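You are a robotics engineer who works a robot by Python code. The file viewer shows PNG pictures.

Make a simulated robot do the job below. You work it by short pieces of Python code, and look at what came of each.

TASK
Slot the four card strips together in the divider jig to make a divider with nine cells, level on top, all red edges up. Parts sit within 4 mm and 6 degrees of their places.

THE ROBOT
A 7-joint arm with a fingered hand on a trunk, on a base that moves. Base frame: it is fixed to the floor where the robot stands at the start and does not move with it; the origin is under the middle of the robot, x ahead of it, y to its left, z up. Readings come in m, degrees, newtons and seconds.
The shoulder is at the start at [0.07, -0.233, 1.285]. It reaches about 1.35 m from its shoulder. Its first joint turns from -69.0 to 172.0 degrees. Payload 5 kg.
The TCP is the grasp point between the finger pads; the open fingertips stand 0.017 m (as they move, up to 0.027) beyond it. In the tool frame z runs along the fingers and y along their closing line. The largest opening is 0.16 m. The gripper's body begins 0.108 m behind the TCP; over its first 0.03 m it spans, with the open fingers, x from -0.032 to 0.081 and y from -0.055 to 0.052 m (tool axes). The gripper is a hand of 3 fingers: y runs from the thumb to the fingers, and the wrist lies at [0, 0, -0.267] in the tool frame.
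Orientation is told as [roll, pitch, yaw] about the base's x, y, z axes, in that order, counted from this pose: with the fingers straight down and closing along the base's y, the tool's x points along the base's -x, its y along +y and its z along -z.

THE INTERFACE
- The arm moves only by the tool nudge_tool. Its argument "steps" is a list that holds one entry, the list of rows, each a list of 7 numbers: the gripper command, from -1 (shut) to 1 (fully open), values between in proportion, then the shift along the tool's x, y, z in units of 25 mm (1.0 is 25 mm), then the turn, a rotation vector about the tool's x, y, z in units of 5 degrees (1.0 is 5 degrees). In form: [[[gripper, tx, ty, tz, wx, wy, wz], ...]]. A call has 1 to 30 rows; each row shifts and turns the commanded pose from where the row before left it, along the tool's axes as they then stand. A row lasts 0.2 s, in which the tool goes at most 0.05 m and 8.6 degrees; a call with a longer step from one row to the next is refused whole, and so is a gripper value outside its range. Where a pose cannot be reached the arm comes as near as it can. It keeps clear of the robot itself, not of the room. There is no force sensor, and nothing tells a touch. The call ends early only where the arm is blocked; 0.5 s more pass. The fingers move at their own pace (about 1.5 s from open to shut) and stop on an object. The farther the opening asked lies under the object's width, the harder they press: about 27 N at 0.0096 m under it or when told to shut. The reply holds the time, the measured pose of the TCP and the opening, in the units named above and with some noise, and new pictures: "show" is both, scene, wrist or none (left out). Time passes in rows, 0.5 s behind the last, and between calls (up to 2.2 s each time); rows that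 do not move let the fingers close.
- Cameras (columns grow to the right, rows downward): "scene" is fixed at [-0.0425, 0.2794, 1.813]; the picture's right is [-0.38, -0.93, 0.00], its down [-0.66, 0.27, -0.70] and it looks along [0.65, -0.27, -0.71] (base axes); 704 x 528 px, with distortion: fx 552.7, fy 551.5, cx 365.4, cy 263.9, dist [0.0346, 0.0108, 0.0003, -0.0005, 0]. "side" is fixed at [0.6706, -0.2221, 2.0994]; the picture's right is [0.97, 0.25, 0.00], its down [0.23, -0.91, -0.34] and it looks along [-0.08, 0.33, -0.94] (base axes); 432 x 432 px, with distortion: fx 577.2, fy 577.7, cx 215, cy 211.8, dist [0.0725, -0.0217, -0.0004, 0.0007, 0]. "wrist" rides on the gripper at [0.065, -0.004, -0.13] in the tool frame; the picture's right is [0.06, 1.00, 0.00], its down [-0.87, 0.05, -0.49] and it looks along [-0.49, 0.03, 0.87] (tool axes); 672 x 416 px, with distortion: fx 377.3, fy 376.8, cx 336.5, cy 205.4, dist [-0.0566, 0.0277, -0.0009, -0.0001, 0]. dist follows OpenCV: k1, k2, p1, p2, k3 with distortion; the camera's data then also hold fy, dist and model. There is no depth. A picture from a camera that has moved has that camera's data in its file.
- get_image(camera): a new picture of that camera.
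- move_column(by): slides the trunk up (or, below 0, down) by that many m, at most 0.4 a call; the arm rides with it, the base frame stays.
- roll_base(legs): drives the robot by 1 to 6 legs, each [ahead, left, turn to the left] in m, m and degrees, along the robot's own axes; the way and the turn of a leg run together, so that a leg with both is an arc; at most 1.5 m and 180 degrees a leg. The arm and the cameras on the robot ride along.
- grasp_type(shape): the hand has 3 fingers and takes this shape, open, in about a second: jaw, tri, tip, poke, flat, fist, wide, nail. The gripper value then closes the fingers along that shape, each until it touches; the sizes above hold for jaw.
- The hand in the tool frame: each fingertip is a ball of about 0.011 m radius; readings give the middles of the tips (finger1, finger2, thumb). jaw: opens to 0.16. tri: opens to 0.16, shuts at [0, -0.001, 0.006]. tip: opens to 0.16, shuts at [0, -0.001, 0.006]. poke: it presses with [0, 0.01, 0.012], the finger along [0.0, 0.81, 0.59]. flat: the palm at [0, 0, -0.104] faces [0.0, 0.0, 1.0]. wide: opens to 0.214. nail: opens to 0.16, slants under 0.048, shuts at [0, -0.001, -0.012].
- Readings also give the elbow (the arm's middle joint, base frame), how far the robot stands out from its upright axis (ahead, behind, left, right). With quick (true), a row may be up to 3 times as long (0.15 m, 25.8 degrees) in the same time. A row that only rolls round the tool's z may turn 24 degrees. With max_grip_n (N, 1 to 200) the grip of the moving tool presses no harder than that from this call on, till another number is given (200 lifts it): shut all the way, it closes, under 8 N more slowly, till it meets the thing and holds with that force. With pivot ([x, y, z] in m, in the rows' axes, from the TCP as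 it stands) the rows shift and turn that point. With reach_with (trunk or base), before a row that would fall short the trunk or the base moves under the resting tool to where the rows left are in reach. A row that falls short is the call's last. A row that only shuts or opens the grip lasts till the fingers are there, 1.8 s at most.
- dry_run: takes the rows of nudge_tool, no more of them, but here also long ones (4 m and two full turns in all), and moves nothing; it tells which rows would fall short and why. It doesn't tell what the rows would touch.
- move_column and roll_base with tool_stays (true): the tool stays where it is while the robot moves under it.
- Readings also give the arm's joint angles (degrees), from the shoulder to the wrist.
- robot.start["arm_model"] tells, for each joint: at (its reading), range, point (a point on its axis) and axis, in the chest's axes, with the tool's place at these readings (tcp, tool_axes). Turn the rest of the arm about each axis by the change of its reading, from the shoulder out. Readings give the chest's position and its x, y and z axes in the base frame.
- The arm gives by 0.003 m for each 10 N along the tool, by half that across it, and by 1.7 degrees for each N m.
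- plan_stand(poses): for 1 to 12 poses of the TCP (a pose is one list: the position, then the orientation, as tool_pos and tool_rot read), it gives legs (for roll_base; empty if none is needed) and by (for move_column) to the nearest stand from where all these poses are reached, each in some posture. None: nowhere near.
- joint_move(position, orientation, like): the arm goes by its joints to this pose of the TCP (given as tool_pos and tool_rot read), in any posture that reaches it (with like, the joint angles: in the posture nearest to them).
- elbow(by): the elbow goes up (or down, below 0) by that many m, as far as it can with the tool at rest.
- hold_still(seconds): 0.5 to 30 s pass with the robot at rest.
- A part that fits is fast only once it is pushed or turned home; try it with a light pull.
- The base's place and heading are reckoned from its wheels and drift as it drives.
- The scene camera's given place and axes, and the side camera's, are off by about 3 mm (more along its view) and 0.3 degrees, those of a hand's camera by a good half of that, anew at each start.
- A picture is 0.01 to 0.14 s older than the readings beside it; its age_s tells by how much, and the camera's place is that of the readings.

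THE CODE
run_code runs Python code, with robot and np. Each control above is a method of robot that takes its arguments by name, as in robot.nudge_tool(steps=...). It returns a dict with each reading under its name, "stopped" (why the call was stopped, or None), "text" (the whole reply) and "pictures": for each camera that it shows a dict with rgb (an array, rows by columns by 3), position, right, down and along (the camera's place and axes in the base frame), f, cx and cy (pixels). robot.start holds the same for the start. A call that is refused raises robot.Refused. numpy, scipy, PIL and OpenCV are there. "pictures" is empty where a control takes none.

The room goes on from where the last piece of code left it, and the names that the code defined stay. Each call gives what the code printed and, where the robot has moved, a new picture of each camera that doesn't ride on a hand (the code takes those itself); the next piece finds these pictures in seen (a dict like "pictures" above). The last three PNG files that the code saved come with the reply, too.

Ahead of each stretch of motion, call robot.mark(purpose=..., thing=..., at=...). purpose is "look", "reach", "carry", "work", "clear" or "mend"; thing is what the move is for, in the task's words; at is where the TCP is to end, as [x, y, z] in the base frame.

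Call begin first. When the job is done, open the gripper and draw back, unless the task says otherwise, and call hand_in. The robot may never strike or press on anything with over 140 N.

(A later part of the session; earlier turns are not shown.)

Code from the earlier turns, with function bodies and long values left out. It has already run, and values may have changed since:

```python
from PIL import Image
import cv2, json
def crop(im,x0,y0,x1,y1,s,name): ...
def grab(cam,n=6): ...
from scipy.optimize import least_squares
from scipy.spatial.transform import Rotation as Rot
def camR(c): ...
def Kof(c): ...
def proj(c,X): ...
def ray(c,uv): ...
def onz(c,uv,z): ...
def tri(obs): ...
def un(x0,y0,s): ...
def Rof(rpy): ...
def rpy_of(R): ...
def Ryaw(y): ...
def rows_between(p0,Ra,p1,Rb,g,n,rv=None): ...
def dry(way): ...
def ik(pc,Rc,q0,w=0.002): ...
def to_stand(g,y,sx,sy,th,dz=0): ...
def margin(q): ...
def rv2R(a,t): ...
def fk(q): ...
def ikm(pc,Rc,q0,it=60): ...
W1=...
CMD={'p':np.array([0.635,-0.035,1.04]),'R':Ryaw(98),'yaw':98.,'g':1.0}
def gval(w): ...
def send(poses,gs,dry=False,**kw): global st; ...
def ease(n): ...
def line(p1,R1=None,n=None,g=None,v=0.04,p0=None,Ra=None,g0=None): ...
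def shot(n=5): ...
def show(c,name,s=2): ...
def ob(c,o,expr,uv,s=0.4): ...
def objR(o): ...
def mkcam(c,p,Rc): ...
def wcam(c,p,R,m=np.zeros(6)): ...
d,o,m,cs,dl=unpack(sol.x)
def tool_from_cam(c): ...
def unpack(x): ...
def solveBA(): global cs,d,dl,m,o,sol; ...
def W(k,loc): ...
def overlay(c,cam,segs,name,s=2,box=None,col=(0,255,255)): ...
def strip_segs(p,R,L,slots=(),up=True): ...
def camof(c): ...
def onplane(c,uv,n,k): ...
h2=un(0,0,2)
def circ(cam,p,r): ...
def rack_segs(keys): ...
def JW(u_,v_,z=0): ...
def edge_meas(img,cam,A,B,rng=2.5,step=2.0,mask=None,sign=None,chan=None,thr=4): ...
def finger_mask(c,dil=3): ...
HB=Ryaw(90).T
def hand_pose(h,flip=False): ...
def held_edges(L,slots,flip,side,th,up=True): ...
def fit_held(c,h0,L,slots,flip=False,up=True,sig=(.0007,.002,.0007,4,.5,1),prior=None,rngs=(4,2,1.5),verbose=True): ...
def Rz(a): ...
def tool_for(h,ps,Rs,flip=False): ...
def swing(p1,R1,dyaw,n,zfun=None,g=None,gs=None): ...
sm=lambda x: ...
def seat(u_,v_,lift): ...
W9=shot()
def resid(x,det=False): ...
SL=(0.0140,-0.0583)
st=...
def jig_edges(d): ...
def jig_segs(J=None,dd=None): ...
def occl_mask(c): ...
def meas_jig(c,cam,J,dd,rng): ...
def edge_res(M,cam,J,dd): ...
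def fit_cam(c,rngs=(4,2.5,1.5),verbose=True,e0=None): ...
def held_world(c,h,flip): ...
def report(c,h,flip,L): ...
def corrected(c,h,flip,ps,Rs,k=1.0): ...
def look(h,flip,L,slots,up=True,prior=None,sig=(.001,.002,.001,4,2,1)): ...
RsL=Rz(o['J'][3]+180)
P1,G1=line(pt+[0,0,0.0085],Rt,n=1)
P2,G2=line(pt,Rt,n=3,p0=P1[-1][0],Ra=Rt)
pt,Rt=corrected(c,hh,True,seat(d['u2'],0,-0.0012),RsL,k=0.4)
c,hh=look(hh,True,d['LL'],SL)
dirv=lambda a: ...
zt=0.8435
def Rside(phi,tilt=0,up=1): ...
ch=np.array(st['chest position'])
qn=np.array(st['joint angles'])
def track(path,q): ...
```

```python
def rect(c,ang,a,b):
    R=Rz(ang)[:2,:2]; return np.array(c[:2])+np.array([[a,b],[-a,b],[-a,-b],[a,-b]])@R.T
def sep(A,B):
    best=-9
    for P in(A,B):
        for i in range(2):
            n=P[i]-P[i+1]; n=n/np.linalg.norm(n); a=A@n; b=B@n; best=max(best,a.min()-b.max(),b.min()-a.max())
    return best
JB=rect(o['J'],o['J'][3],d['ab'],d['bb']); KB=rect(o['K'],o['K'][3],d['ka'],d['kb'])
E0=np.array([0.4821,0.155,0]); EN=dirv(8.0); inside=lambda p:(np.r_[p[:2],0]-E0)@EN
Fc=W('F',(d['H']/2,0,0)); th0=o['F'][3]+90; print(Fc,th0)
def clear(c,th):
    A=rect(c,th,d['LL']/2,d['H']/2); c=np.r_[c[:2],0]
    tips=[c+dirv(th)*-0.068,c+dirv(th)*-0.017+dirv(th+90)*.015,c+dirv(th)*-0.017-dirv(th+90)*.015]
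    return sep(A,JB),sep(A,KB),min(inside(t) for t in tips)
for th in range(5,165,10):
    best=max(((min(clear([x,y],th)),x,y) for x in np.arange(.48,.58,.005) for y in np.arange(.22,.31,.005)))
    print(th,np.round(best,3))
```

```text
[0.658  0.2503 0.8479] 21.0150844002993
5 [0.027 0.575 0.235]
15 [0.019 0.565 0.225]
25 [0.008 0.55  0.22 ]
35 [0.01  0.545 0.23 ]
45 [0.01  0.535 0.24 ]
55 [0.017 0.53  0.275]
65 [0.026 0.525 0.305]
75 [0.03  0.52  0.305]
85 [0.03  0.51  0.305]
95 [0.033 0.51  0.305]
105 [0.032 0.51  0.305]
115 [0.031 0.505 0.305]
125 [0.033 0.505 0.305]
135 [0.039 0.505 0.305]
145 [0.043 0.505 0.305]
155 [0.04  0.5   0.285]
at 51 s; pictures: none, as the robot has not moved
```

```python
PATH=[(0.658,0.2503,21),(0.648,0.243,12),(0.575,0.232,10),(0.550,0.225,22),(0.540,0.233,35),(0.532,0.249,46),(0.526,0.275,57),(0.520,0.298,68),(0.510,0.305,90),(0.498,0.305,125),(0.484,0.303,148),(0.474,0.300,160)]
for a in PATH: print(a,np.round(clear(a[:2],a[2]),3),round(inside(a),3))
def press_pose(x,y,th,z):
    p=np.array([x,y,0])-0.045*dirv(th); p[2]=z; return p,Ryaw(th-90)@Rot.from_euler('x',-1.3,degrees=True).as_matrix()
seq=[(CMD['p']+[0,0,0.05],Ryaw(98)),(np.array([0.63,0.15,0.96]),Ryaw(15)),press_pose(*PATH[0],0.95),press_pose(*PATH[0],0.86)]+[press_pose(*a,0.86) for a in PATH[1:]]
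G_=np.array([0.474,0.30,0.845])+0.04*dirv(160)+0.016*dirv(250)
seq+=[press_pose(*PATH[-1],0.92),(G_+0.06*dirv(250)+[0,0,0.06],Rside(250,45)),(G_+0.06*dirv(250),Rside(250)),(G_,Rside(250)),(G_+[0,0,0.1],Rside(250)),(np.array([0.5,0.2,0.98]),Ryaw(-20)),(np.array([0.59,0.0,0.98]),Ryaw(98)),(np.array([0.59,0.0,0.91]),Ryaw(98))]
print(len(seq),send(seq,[-0.7]*len(seq),dry=True)['text'])
```

```text
(0.658, 0.2503, 21) [ 0.015 -0.001  0.121] 0.187
(0.648, 0.243, 12) [0.025 0.021 0.109] 0.177
(0.575, 0.232, 10) [0.03  0.023 0.035] 0.103
(0.55, 0.225, 22) [0.017 0.004 0.011] 0.077
(0.54, 0.233, 35) [0.017 0.012 0.008] 0.068
(0.532, 0.249, 46) [0.022 0.012 0.009] 0.062
(0.526, 0.275, 57) [0.027 0.023 0.016] 0.06
(0.52, 0.298, 68) [0.026 0.038 0.023] 0.057
(0.51, 0.305, 90) [0.031 0.082 0.031] 0.049
(0.498, 0.305, 125) [0.034 0.084 0.031] 0.037
(0.484, 0.303, 148) [0.052 0.055 0.026] 0.022
(0.474, 0.3, 160) [0.066 0.057 0.02 ] 0.012
23 every row is in reach
fingertips at the last pose, as now bent (base frame): [[0.583, -0.016, 0.904], [0.579, 0.014, 0.904], [0.602, 0.002, 0.905]]
at 51 s; pictures: scene, side
```

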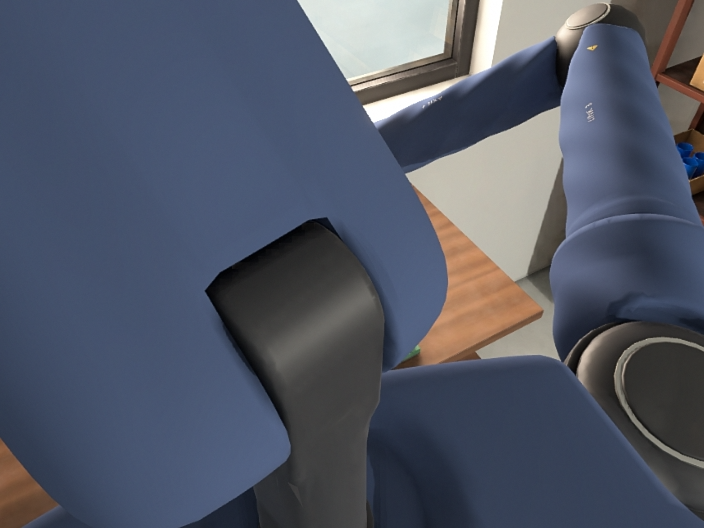

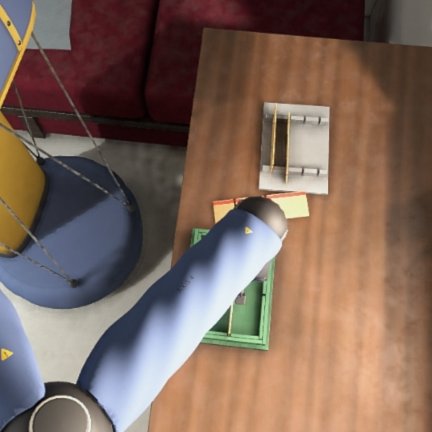

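```python
p0=CMD['p'].copy(); R_=CMD['R']
robot.mark(purpose="clear",thing="long card strip",at=(p0+[0,0,0.055]).tolist())
P=[(p0,R_)]+[(p0+[0,0,z],R_) for z in(0.008,0.024,0.042,0.055)]
r=send(P,[gval(0.016)]+[gval(0.03)]*4)
W16=shot(); fit_cam(W16)
def fit_placed(c,ps,Rs,L,slots,flip,up=True,sig=(.0015,.002,.002,3,1,1)):
    p=c['fR'].T@(ps-c['fp']); B=Ryaw(-90).T if flip else HB; e=Rot.from_matrix(c['fR'].T@Rs@B.T).as_euler('ZYX',degrees=True)
    h=fit_held(c,np.r_[p,e[2],e[1],e[0]],L,slots,flip=flip,up=up,sig=sig); report(c,h,flip,L); return held_world(c,h,flip)
L1w=fit_placed(W16,seat(d['u2'],0,0),RsL,d['LL'],SL,True)
overlay(W16,W16['cam'],jig_segs()+strip_segs(*L1w,d['LL'],SL),'a.png',3,(140,0,560,400))
```

```text
t 53.2 stopped None pos [0.6385, 0.0673, 0.9662] rot [2.9, -0.8, 98.3] w 0.0284 | err mm [-0.5  0.7 -0.5] deg [ 0.15 -0.13  0.16]
  q [99.2, 39.0, -120.3, 113.0, -65.5, 0.1, -26.7] tips [[0.0155, 0.027, 0.0056], [-0.0149, 0.0264, 0.0072], [0.0006, -0.0277, 0.0045]]
{"joints allow a turn about the tool's z of": [200.0, -150.0]}
cam corr mm [ 1.75  1.44 -0.83] deg [-0.32  0.09 -0.03] {'ai': (50, 0.11, 0.2), 'ao': (55, -0.04, 0.12), 'bi': (21, 0.2, 0.12), 'bo': (17, -0.08, 0.13), 'gu': (3, -1.02, 0.38), 'gv': (16, 0.07, 0.19)}
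held: xyz mm [12.25 -3.15 50.82] roll,pitch,yaw [3.42 0.6  0.12] th 3.06 {'bot': (76, -0.01, 0.1), 'endv': (10, -0.22, 0.21), 'mouth0': (2, -0.28, 0.44), 'mouth1': (2, 0.02, 0.02), 'topred': (71, -0.0, 0.2), 'topsil': (71, 0.01, 0.09)}
   top mid [ 9.23  3.1  30.49]
   bot +y [   9.56 -105.39  -27.73]
   bot -y [  9.51 111.31 -28.25]
   top +y [   9.26 -105.25   30.75]
   top -y [  9.2  111.45  30.23]
at 53 s; pictures: scene, side, a.png
```

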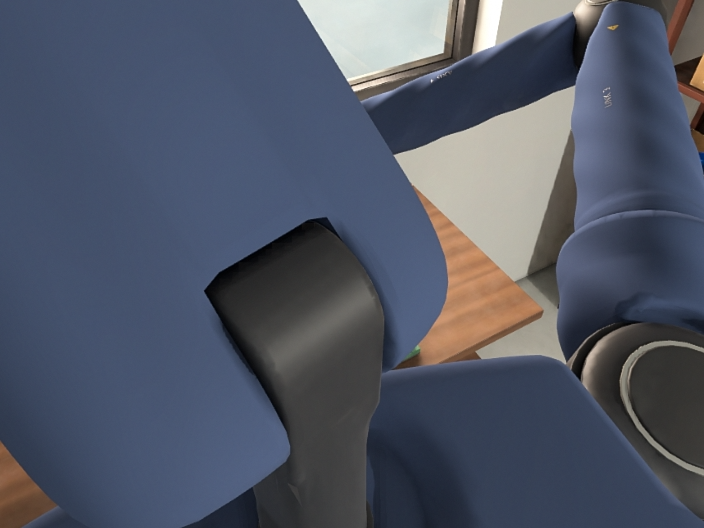

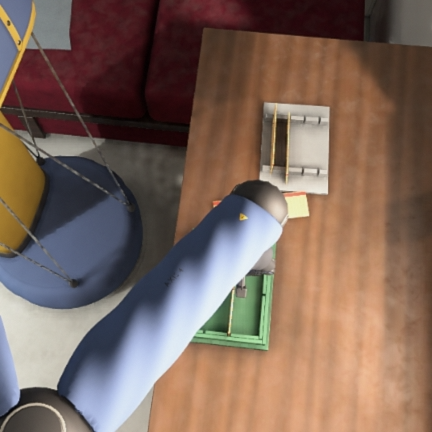

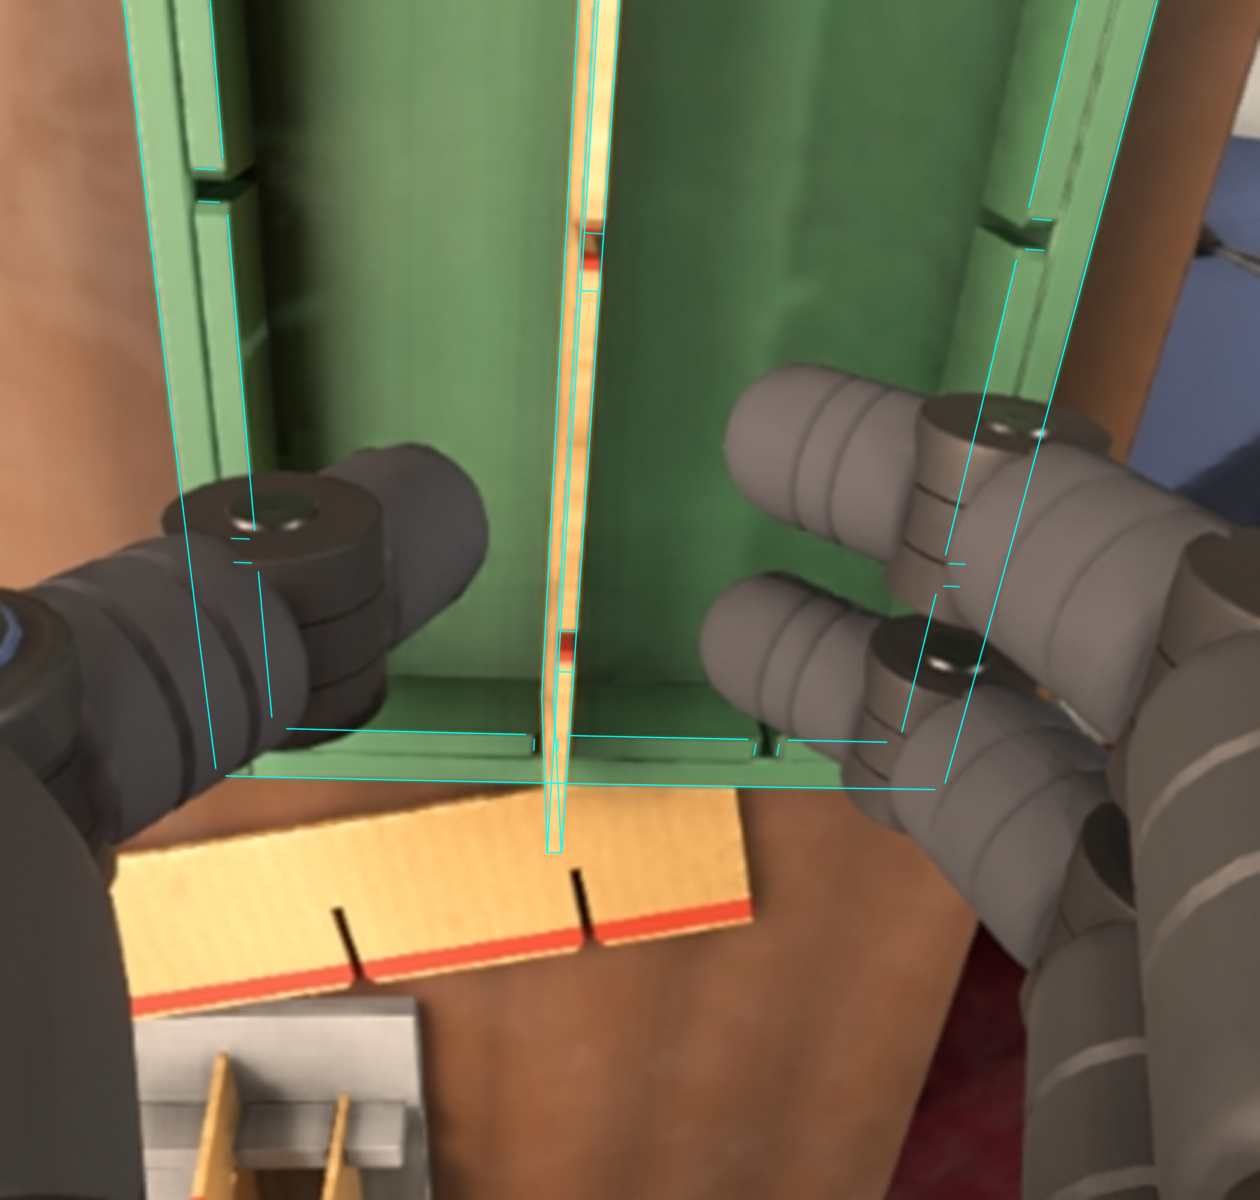

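```python
pt,Rt=press_pose(*PATH[0],0.885)
robot.mark(purpose="mend",thing="fallen long card strip",at=press_pose(*PATH[0],0.86)[0].tolist())
P,G=swing(pt,Rt,-167.1,23,zfun=lambda a,z0,z1:z0+(z1-z0)*sm((a-.68)/.32))
r=send(P,G)
W17=shot(); 
def flat_segs(F):
    f=lambda *l:F[:3]+objR(F)@np.array(l,float); L=d['LL']/2; H=d['H']
    return [(f(0,-L,0),f(0,L,0)),(f(H,-L,0),f(H,L,0)),(f(0,-L,0),f(H,-L,0)),(f(0,L,0),f(H,L,0))]+[(f(0,s,0),f(H/2,s,0)) for s in SL]
overlay(W17,camof(W17),flat_segs(o['F'])+jig_segs(),'a.png',2)
```

```text
t 58.3 stopped None pos [0.6165, 0.2333, 0.8863] rot [1.1, 0.0, -68.9] w 0.0284 | err mm [ 0.5 -0.9  1.3] deg [-0.07  0.19  0.1 ]
  q [81.7, 26.0, -106.7, 108.7, -72.5, -14.8, 150.6] tips [[0.0155, 0.027, 0.0056], [-0.0149, 0.0264, 0.0072], [0.0006, -0.0277, 0.0045]]
{"joints allow a turn about the tool's z of": [20.0, -330.0]}
at 58 s; pictures: scene, side, a.png
```

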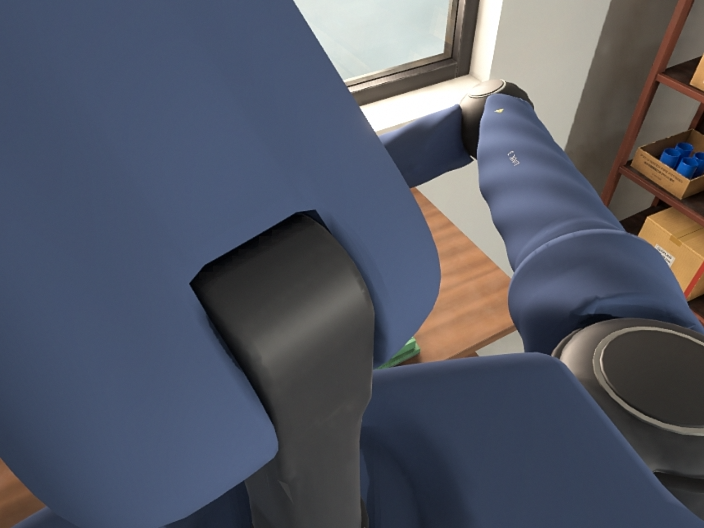

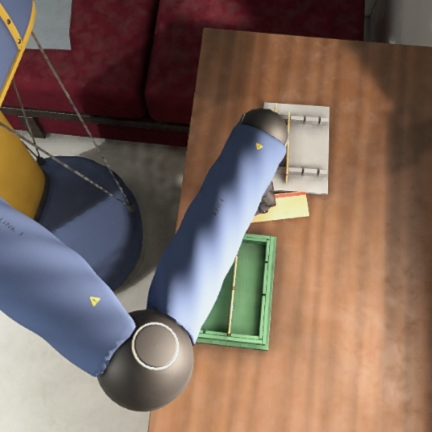

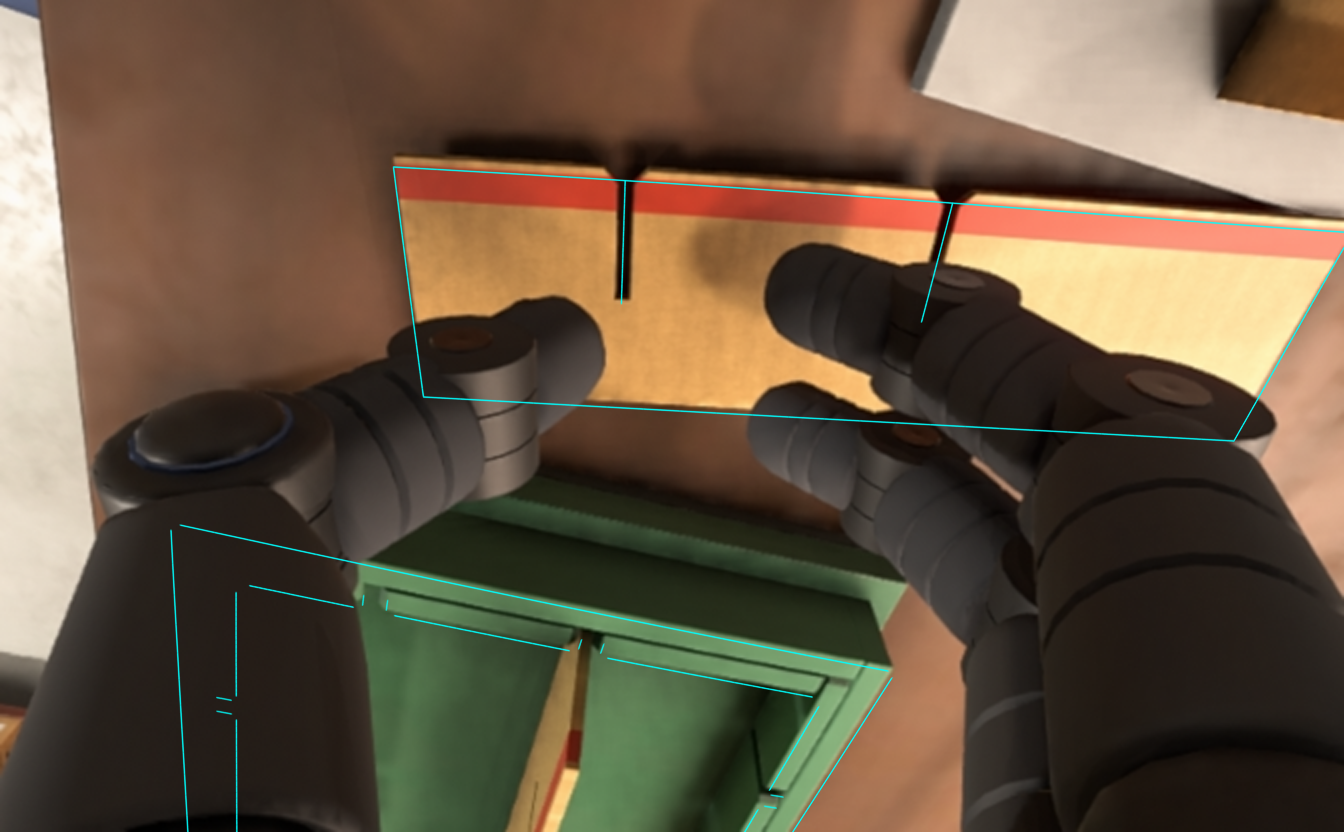

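```python
ZP=0.8600
r=send(*line(*press_pose(*PATH[0],ZP),n=4))
W18=shot(3)
P=[press_pose(*a,ZP) for a in[(0.6565,0.2485,18),(0.653,0.2455,14.5),(0.646,0.2425,12),(0.636,0.241,11.5)]]
r=send(P,[CMD['g']]*len(P))
W19=shot(3)
im=np.vstack([c['rgb'][:300] for c in(W18,W19)]); Image.fromarray(cv2.resize(im,None,fx=2,fy=2,interpolation=cv2.INTER_CUBIC)).save('a.png')
```

```text
t 59.3 stopped None pos [0.6162, 0.2339, 0.8645] rot [1.3, 0.0, -68.8] w 0.0295 | err mm [ 0.2 -0.3  4.5] deg [ 0.  -0.   0.2]
  q [80.1, 25.8, -107.1, 107.2, -71.3, -16.2, 149.1] tips [[0.0153, 0.0251, 0.0056], [-0.0155, 0.0254, 0.0063], [0.0006, -0.0277, 0.0045]]
{"joints allow a turn about the tool's z of": [20.0, -330.0]}
t 60.6 stopped None pos [0.5949, 0.2327, 0.8634] rot [2.1, 0.2, -78.6] w 0.0297 | err mm [3.  0.7 3.4] deg [ 0.35 -0.74 -0.1 ]
  q [78.8, 26.6, -106.2, 110.3, -72.6, -18.7, 161.0] tips [[0.0154, 0.0272, 0.0067], [-0.0148, 0.027, 0.0072], [0.0006, -0.0277, 0.0045]]
{"joints allow a turn about the tool's z of": [10.0, -340.0]}
at 61 s; pictures: scene, side, a.png
```

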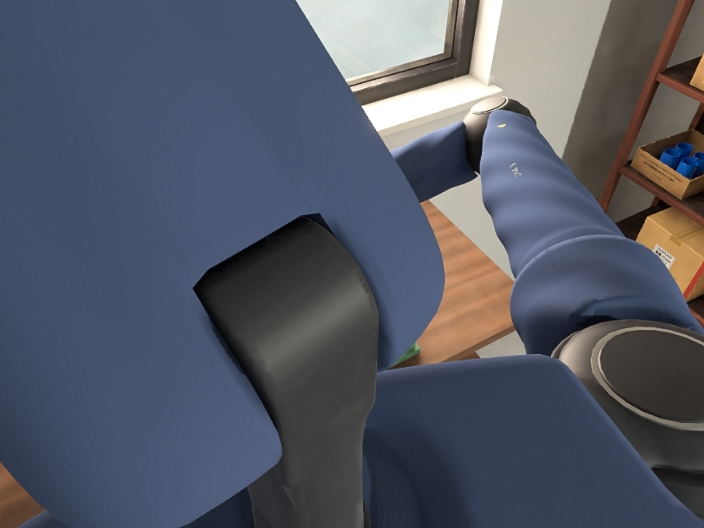

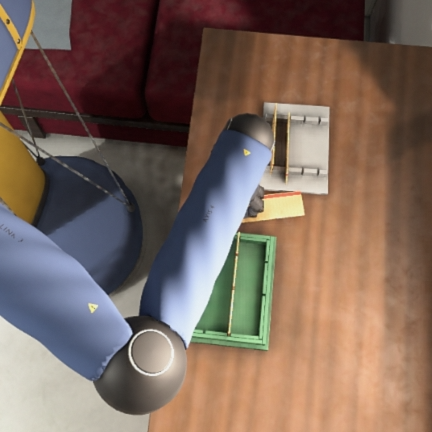

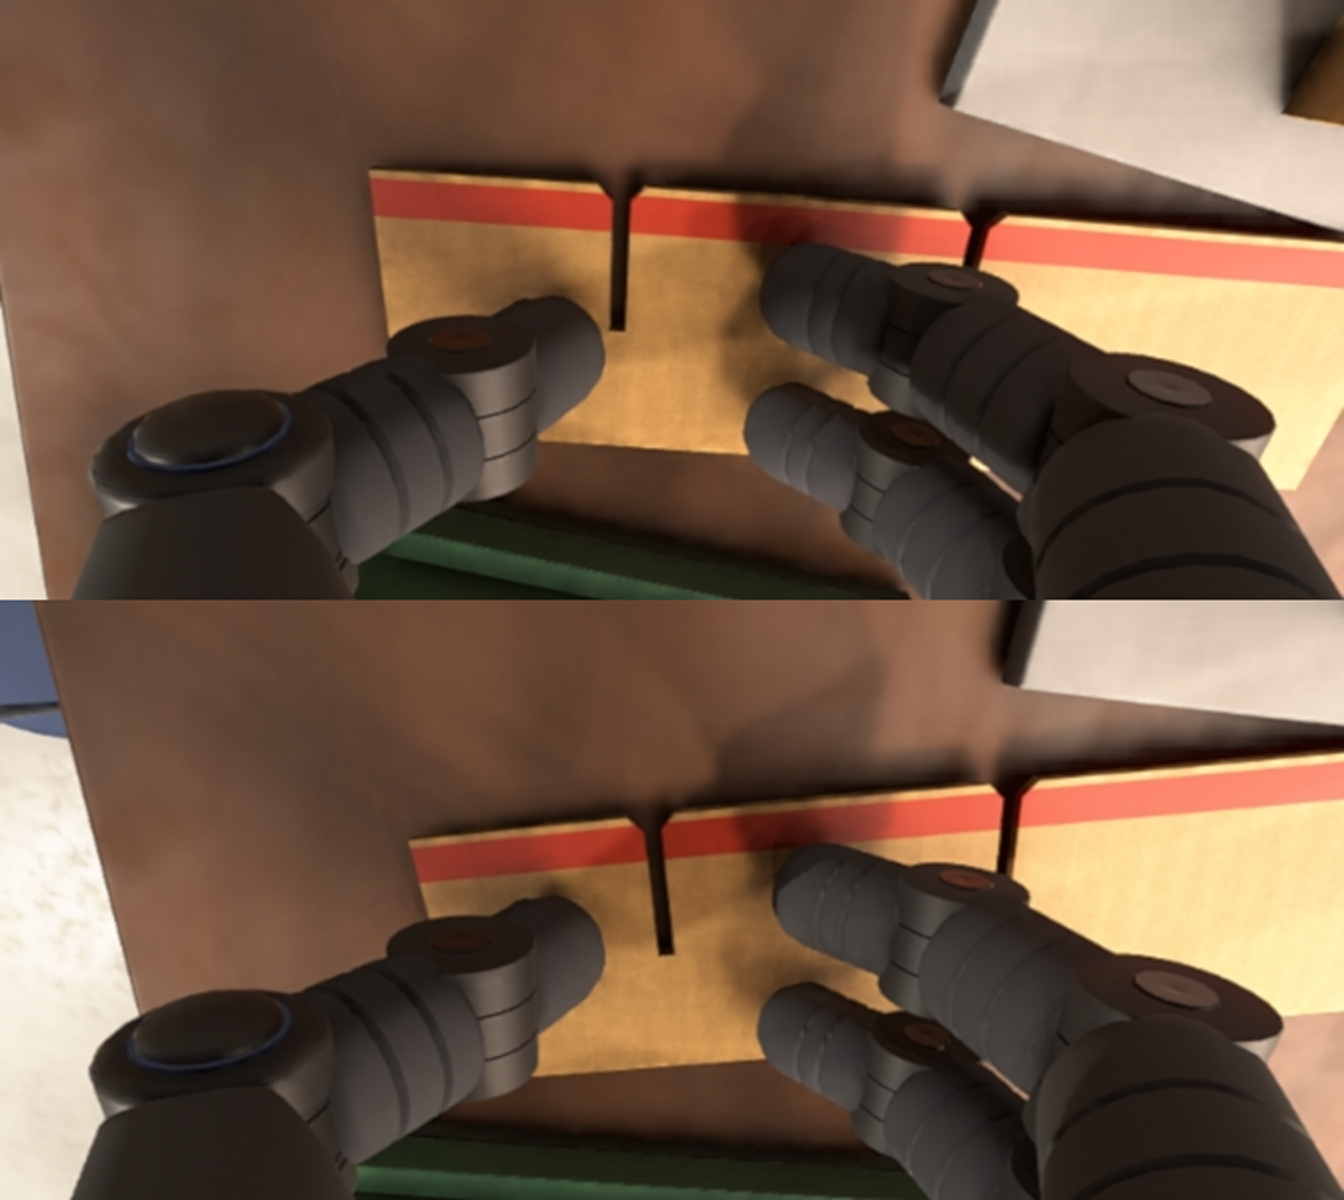

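```python
def flat_edges():
    L=d['LL']/2; H=d['H']; E=[]
    cuts=[-L+.002,SL[1]-.007,SL[1]+.007,SL[0]-.007,SL[0]+.007,L-.002]
    for a,b in zip(cuts[::2],cuts[1::2]): E+=[('red',(RB,a,0),(RB,b,0))]
    E+=[('bot',(H,-L+.002,0),(H,L-.002,0)),('e0',(.002,-L,0),(H-.002,-L,0)),('e1',(.002,L,0),(H-.002,L,0))]
    return E
RB=0.0095
def fit_pts(cam,F0,obs,sig=(.02,.02,.002,20,2,1)):
    F0=np.array(F0,float)
    def f(F):
        X=F[:3]+np.array([a for a,_ in obs],float)@objR(F).T
        return np.r_[((proj(cam,X)-np.array([b for _,b in obs]))/.6).ravel(),(F-F0)/np.array(sig)]
    s=least_squares(f,F0,x_scale=[.001]*3+[1]*3); F=s.x
    print('centre',(F[:3]+objR(F)@[d['H']/2,0,0]).round(4),'heading',round(F[3]+90,1),'tilt',F[4:].round(2),'res',(s.fun[:-6]*.6).round(1)); return F
L_=d['LL']/2; H_=d['H']
F18=fit_pts(camof(W18),o['F'],[((0,-L_,0),h2(370,173)),((H_/2,SL[1],0),h2(617,331)),((0,SL[1],0),h2(622,186)),((0,SL[0],0),h2(984,216)),((H_,L_,0),h2(1297,490))])
F19=fit_pts(camof(W19),o['F'],[((0,-L_,0),h2(409,243)),((H_/2,SL[1],0),h2(667,354)),((0,SL[1],0),h2(650,219)),((0,SL[0],0),h2(1012,184))])
for c,F in((W18,F18),(W19,F19)):
    p,R=tool_from_cam(c); print('tips in strip frame',[(((p+R@np.array(t))-F[:3])@objR(F)*1e3).round(1) for t in st['fingertips']])
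D2=grab('side',6); crop(D2['rgb'],220,80,350,260,6,'a.png'); show(W19,'b.png')
```

```text
centre [0.6582 0.2501 0.8492] heading 20.7 tilt [-2.4   1.61] res [-0.8 -0.5  0.2 -1.3  0.6  1.5 -0.2  0.6  0.3 -0.4]
centre [0.6466 0.2488 0.8474] heading 20.8 tilt [-1.54  1.66] res [-0.3  0.7 -0.5 -1.   0.5 -0.   0.3  0.3]
tips in strip frame [array([ 14.3, -17.6,  11. ]), array([ 44.4, -17.5,   9.2]), array([ 29.6, -72.3,  12.8])]
tips in strip frame [array([ 14.2, -25.4,  12.2]), array([ 44. , -30.4,  10.9]), array([ 20. , -82. ,  13.9])]
at 61 s; pictures: a.png, b.png
```

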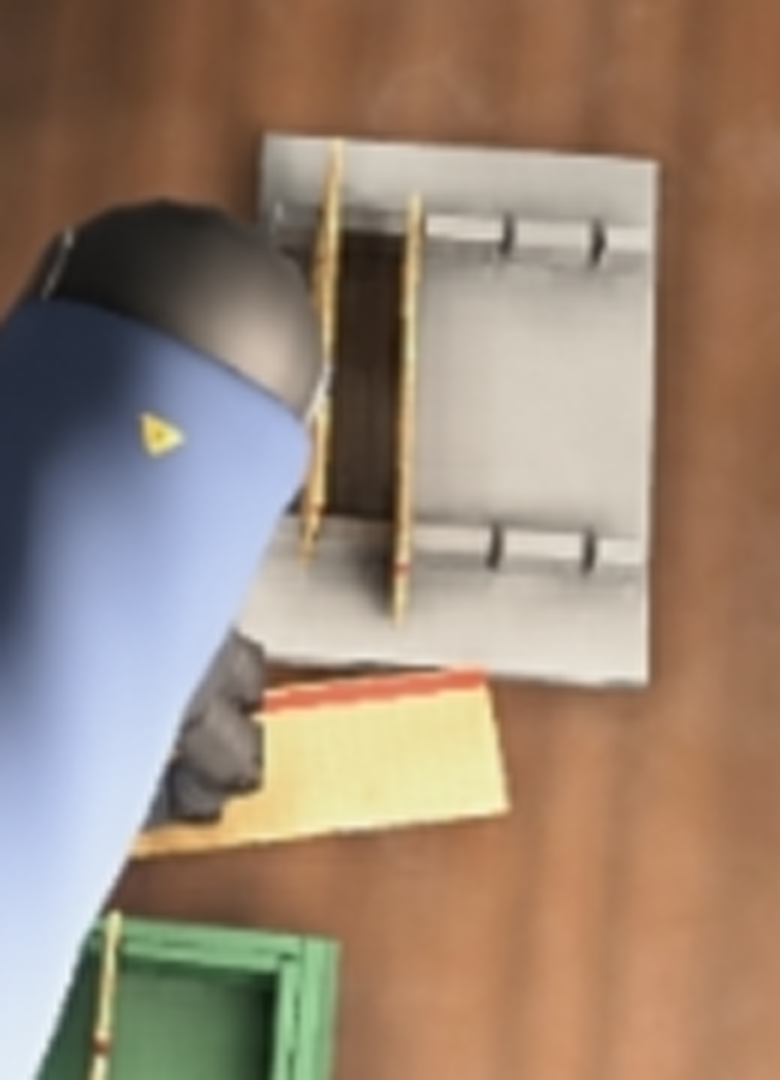

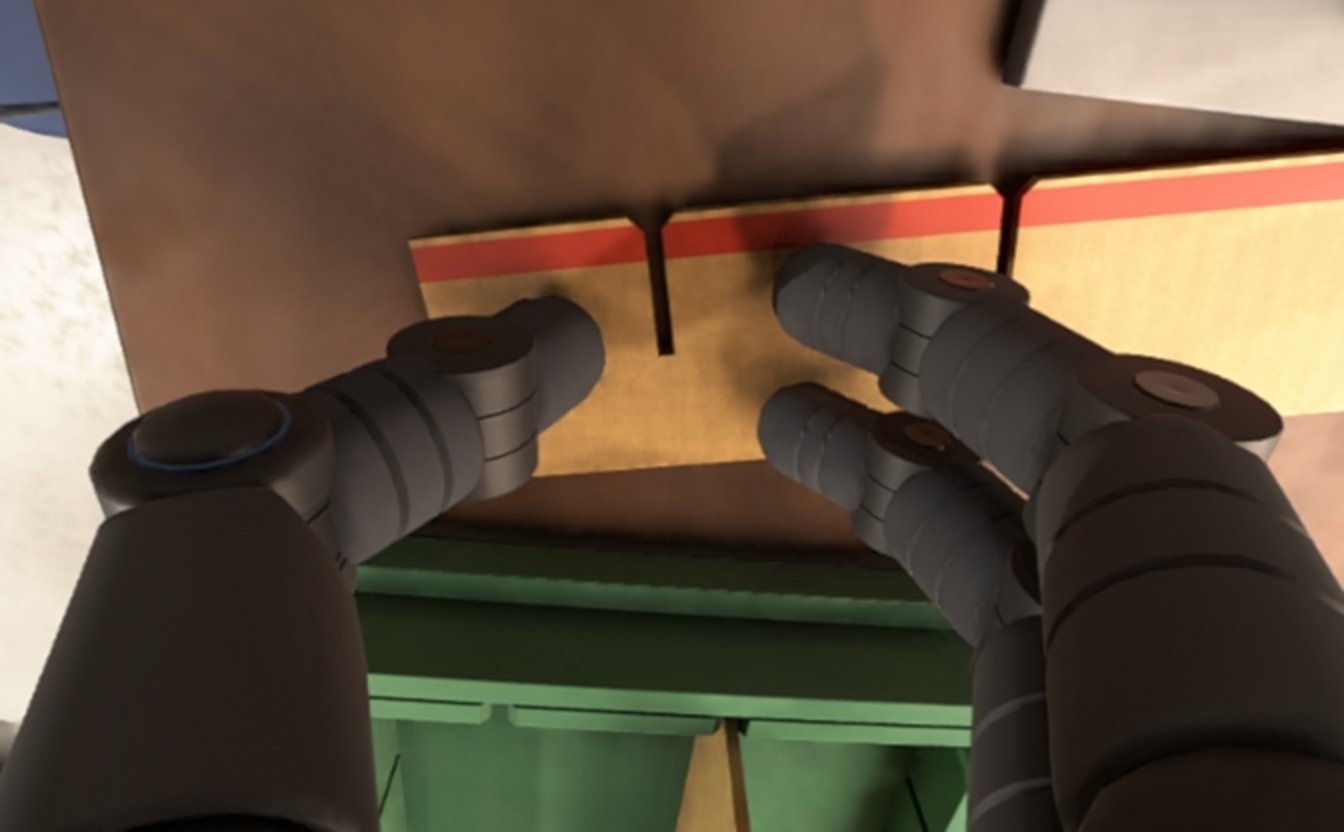

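```python
p1=CMD['p']+0.045*dirv(196)
r=send(*line(p1,n=7))
W20=shot(3); show(W20,'a.png')
D2=grab('side',6); crop(D2['rgb'],170,130,350,290,6,'b.png')
```

```text
t 62.5 stopped None pos [0.549, 0.2221, 0.8614] rot [1.0, 0.2, -78.4] w 0.0284 | err mm [0.4 2.5 1.4] deg [0.14 0.33 0.1 ]
  q [78.3, 27.9, -107.2, 115.5, -73.4, -20.3, 164.9] tips [[0.015, 0.0246, 0.0068], [-0.0155, 0.0248, 0.0057], [0.0003, -0.024, 0.0037]]
{"joints allow a turn about the tool's z of": [10.0, -340.0]}
at 65 s; pictures: scene, side, a.png, b.png
```

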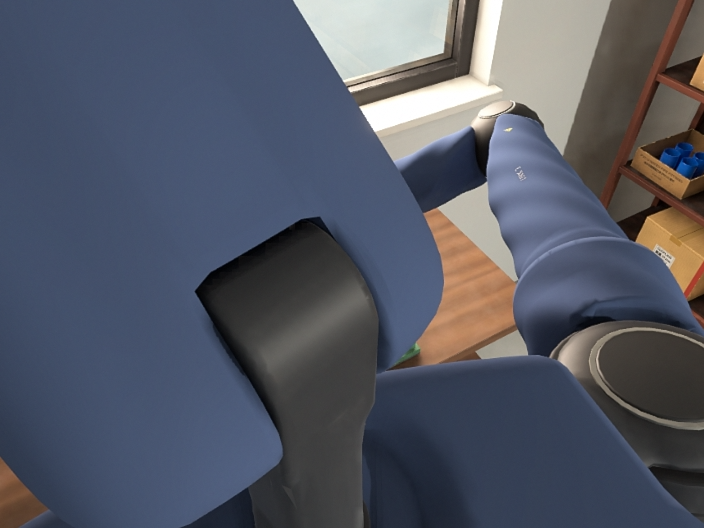

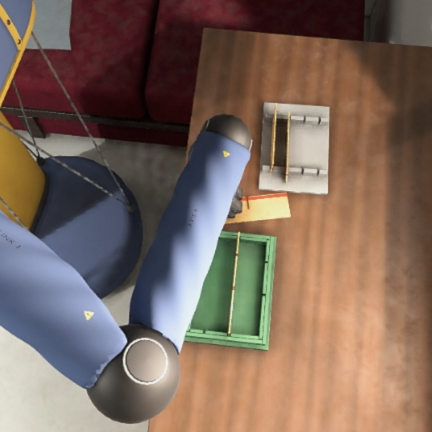

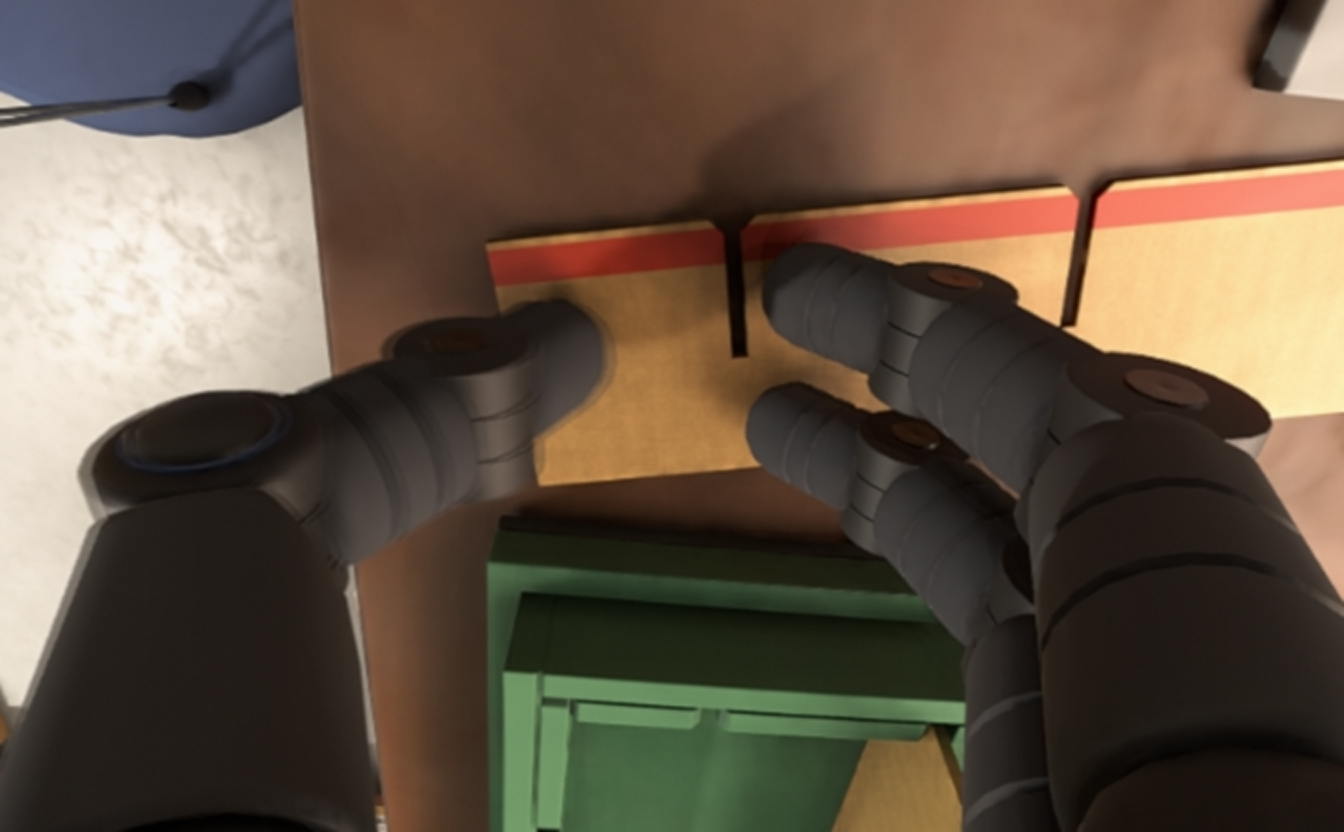

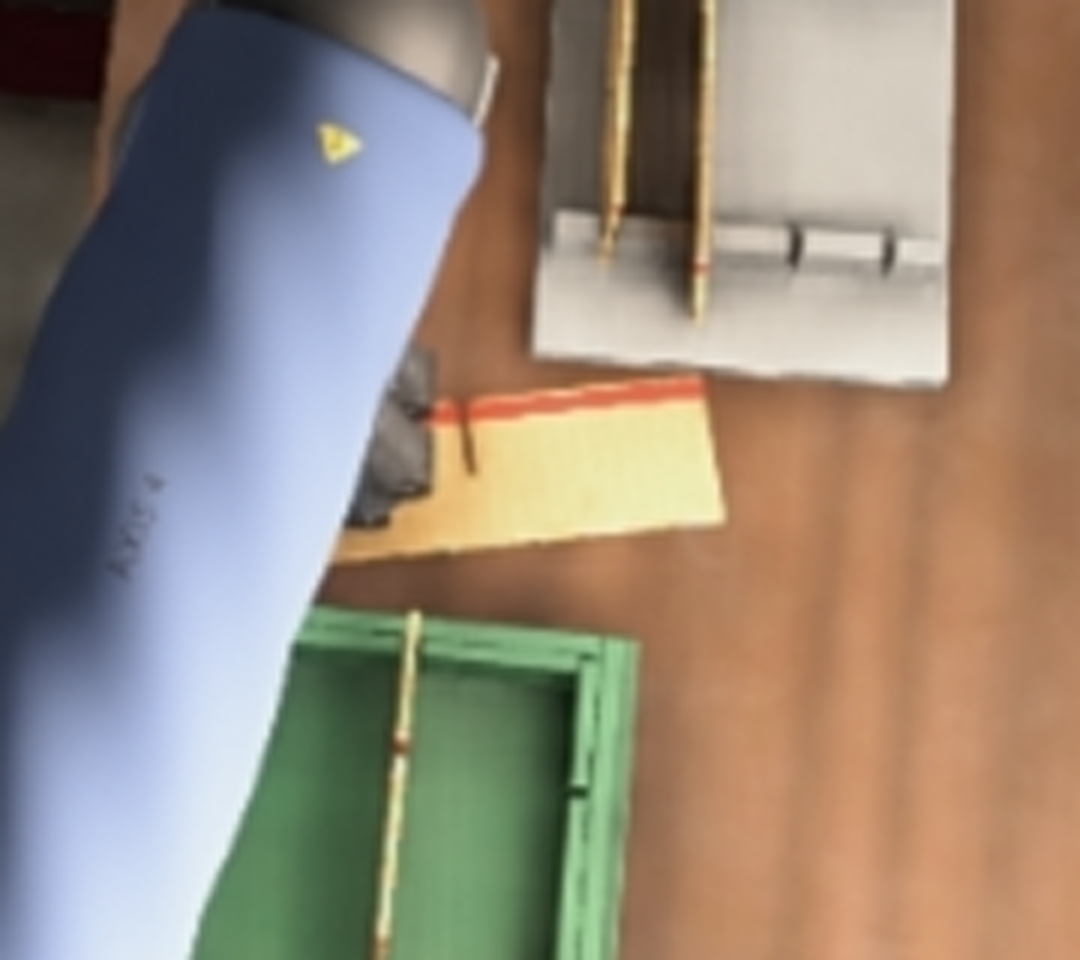

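```python
st=robot.hold_still(seconds=0.5); print(st['text'])
W20=shot(4); show(W20,'a.png'); crop(W20['rgb'],230,80,580,260,4,'b.png')
fit_cam(W20)
F20=fit_pts(camof(W20),[0.61,0.267,0.846,-69,0,0],[((0,-L_,0),h2(486,244)),((H_/2,SL[1],0),h2(739,357)),((0,SL[1],0),h2(731,222)),((0,SL[0],0),h2(1088,187)),((H_/2,SL[0],0),h2(1070,326)),((H_,-L_,0),h2(539,485))],sig=(.02,.02,.005,20,.1,.1))
p,R=tool_from_cam(W20); print('tips in strip frame',[(((p+R@np.array(t))-F20[:3])@objR(F20)*1e3).round(1) for t in st['fingertips']])
```

```text
t: 65.1
tool_pos: [0.5487, 0.2206, 0.8601]
tool_rot: [1.1, 0.1, -78.4]
width: 0.0316
shape: jaw
fingertips: [[0.015, 0.0246, 0.0068], [-0.0155, 0.0248, 0.0057], [-0.0006, -0.0285, 0.0048]]
joint angles: [78.2, 27.9, -107.3, 115.5, -73.4, -20.5, 164.9]
elbow: [0.5478, -0.1859, 1.3439]
trunk travel left (down, up): [-0.852, 0.088]
robot x, y, heading: [-0.0243, 0.2767, 0.0]
stands out: [0.662, 0.28, 0.28, 0.554]
chest position: [-0.0161, 0.2736, 1.4597]
chest axes: [[1.0, 0.0016, -0.0043], [-0.0016, 1.0, 0.003], [0.0043, -0.003, 1.0]]
cam corr mm [-0.04 -0.07  0.23] deg [-0.06 -0.08 -0.01] {'ai': (9, 0.08, 0.3), 'ao': (14, -0.07, 0.24), 'bi': (28, 0.02, 0.16), 'bo': (44, -0.02, 0.14), 'gu': (4, -0.29, 0.5)}
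centre [0.6174 0.2393 0.8415] heading 20.6 tilt [-0.06  0.01] res [-0.4  1.6  0.2 -1.4  0.3  0.2  1.4  1.1 -0.9 -1.2 -0.7 -0.6]
tips in strip frame [array([ 11.7, -44.2,  11.8]), array([ 41.9, -48.8,  12.9]), array([ 18.8, -99.1,  12.7])]
at 65 s; pictures: scene, side, a.png, b.png
```

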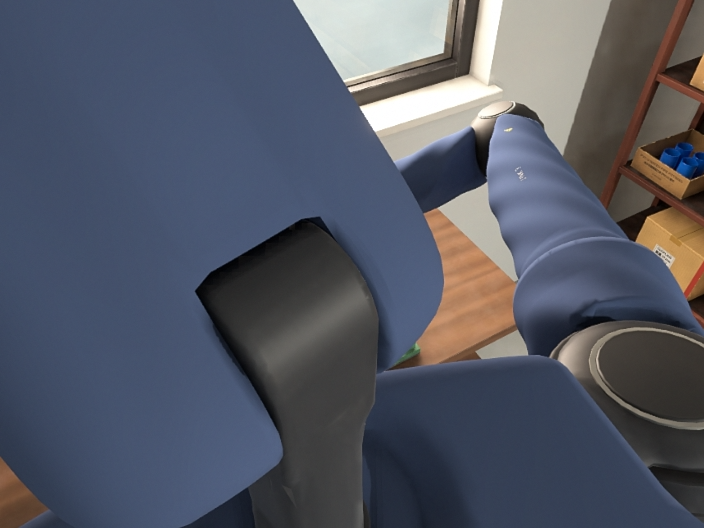

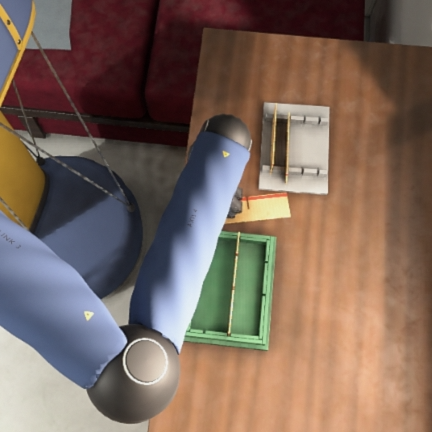

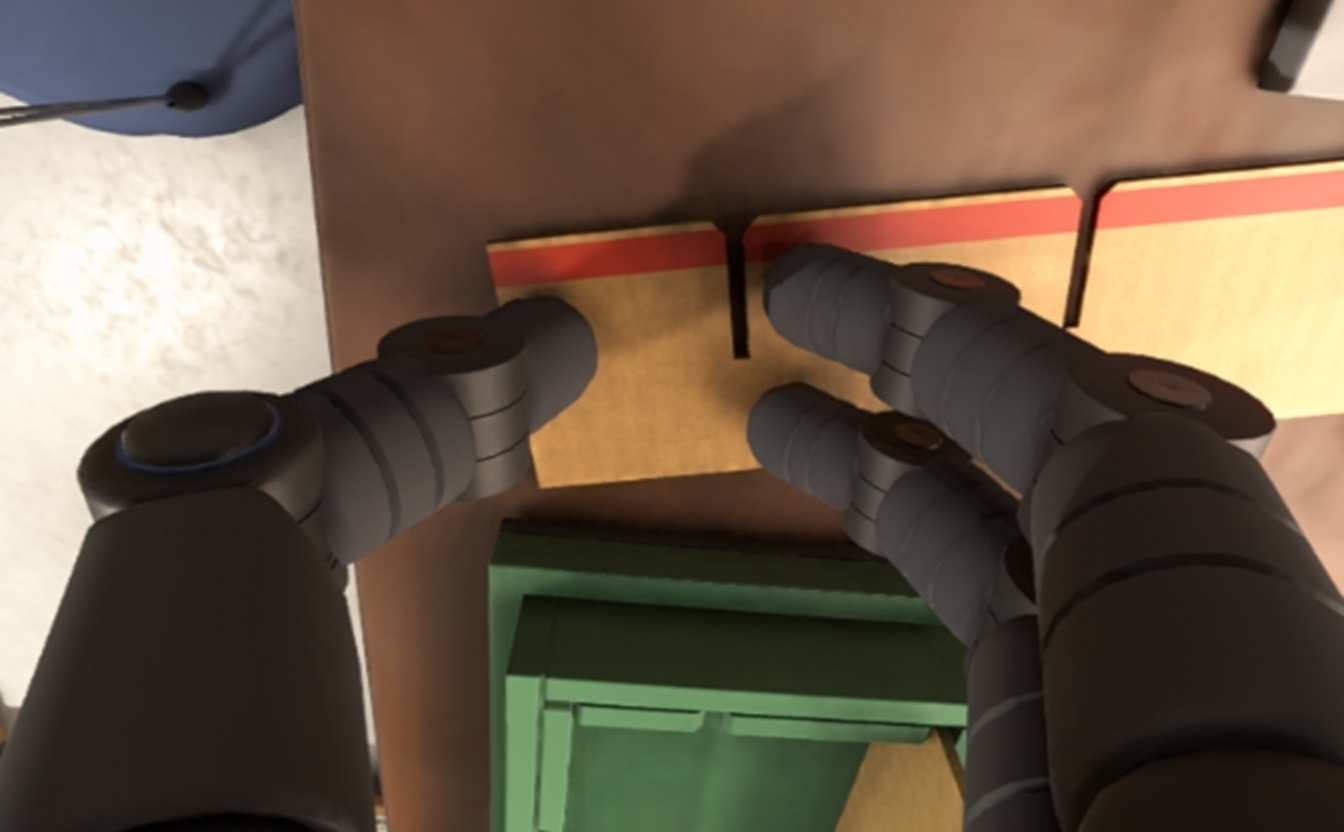

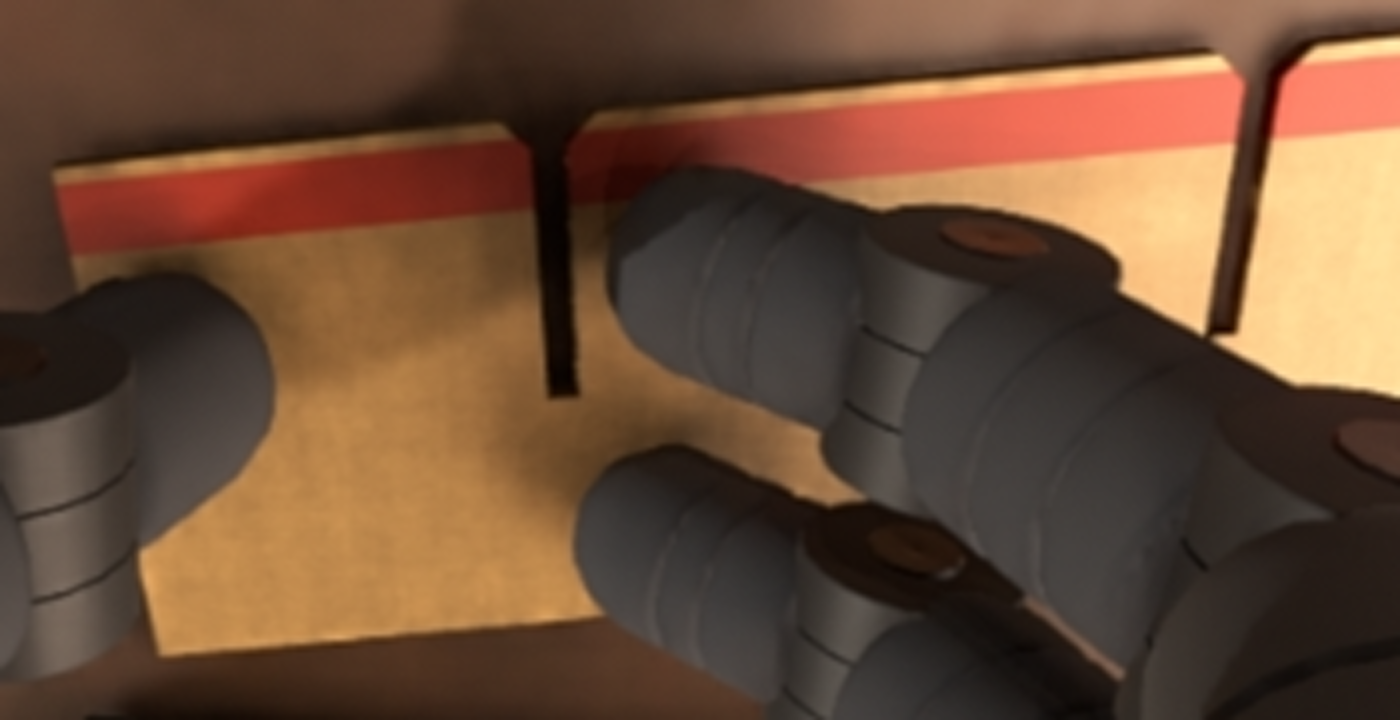

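```python
def press_pose(x,y,th,z):
    p=np.array([x,y,0])-0.010*dirv(th); p[2]=z; return p,Ryaw(th-90)@Rot.from_euler('x',-0.6,degrees=True).as_matrix()
cur=(0.6174,0.2393,20.6); ZP=0.8555
pa,Ra=press_pose(*cur,0.874); p0=CMD['p'].copy()
P1,G1=line(p0+[0.006,0.002,0.012],n=1); P2,G2=line(pa,Ra,n=6,p0=P1[-1][0],g=gval(0.14)); P3,G3=line(press_pose(*cur,ZP)[0],n=4,p0=pa,Ra=Ra,g=gval(0.14))
r=send(P1+P2+P3,G1+G2+G3)
W21=shot(3); show(W21,'a.png')
```

```text
t 67.7 stopped None pos [0.6066, 0.2366, 0.8585] rot [0.3, 0.1, -69.3] w 0.139 | err mm [-1.4  0.8  3. ] deg [-0.01  0.32  0.1 ]
  q [80.6, 25.1, -108.4, 107.3, -70.8, -15.1, 150.5] tips [[0.0155, 0.0801, 0.0063], [-0.0144, 0.0805, 0.0055], [-0.0003, -0.083, 0.005]]
{"joints allow a turn about the tool's z of": [20.0, -330.0]}
at 68 s; pictures: scene, side, a.png
```

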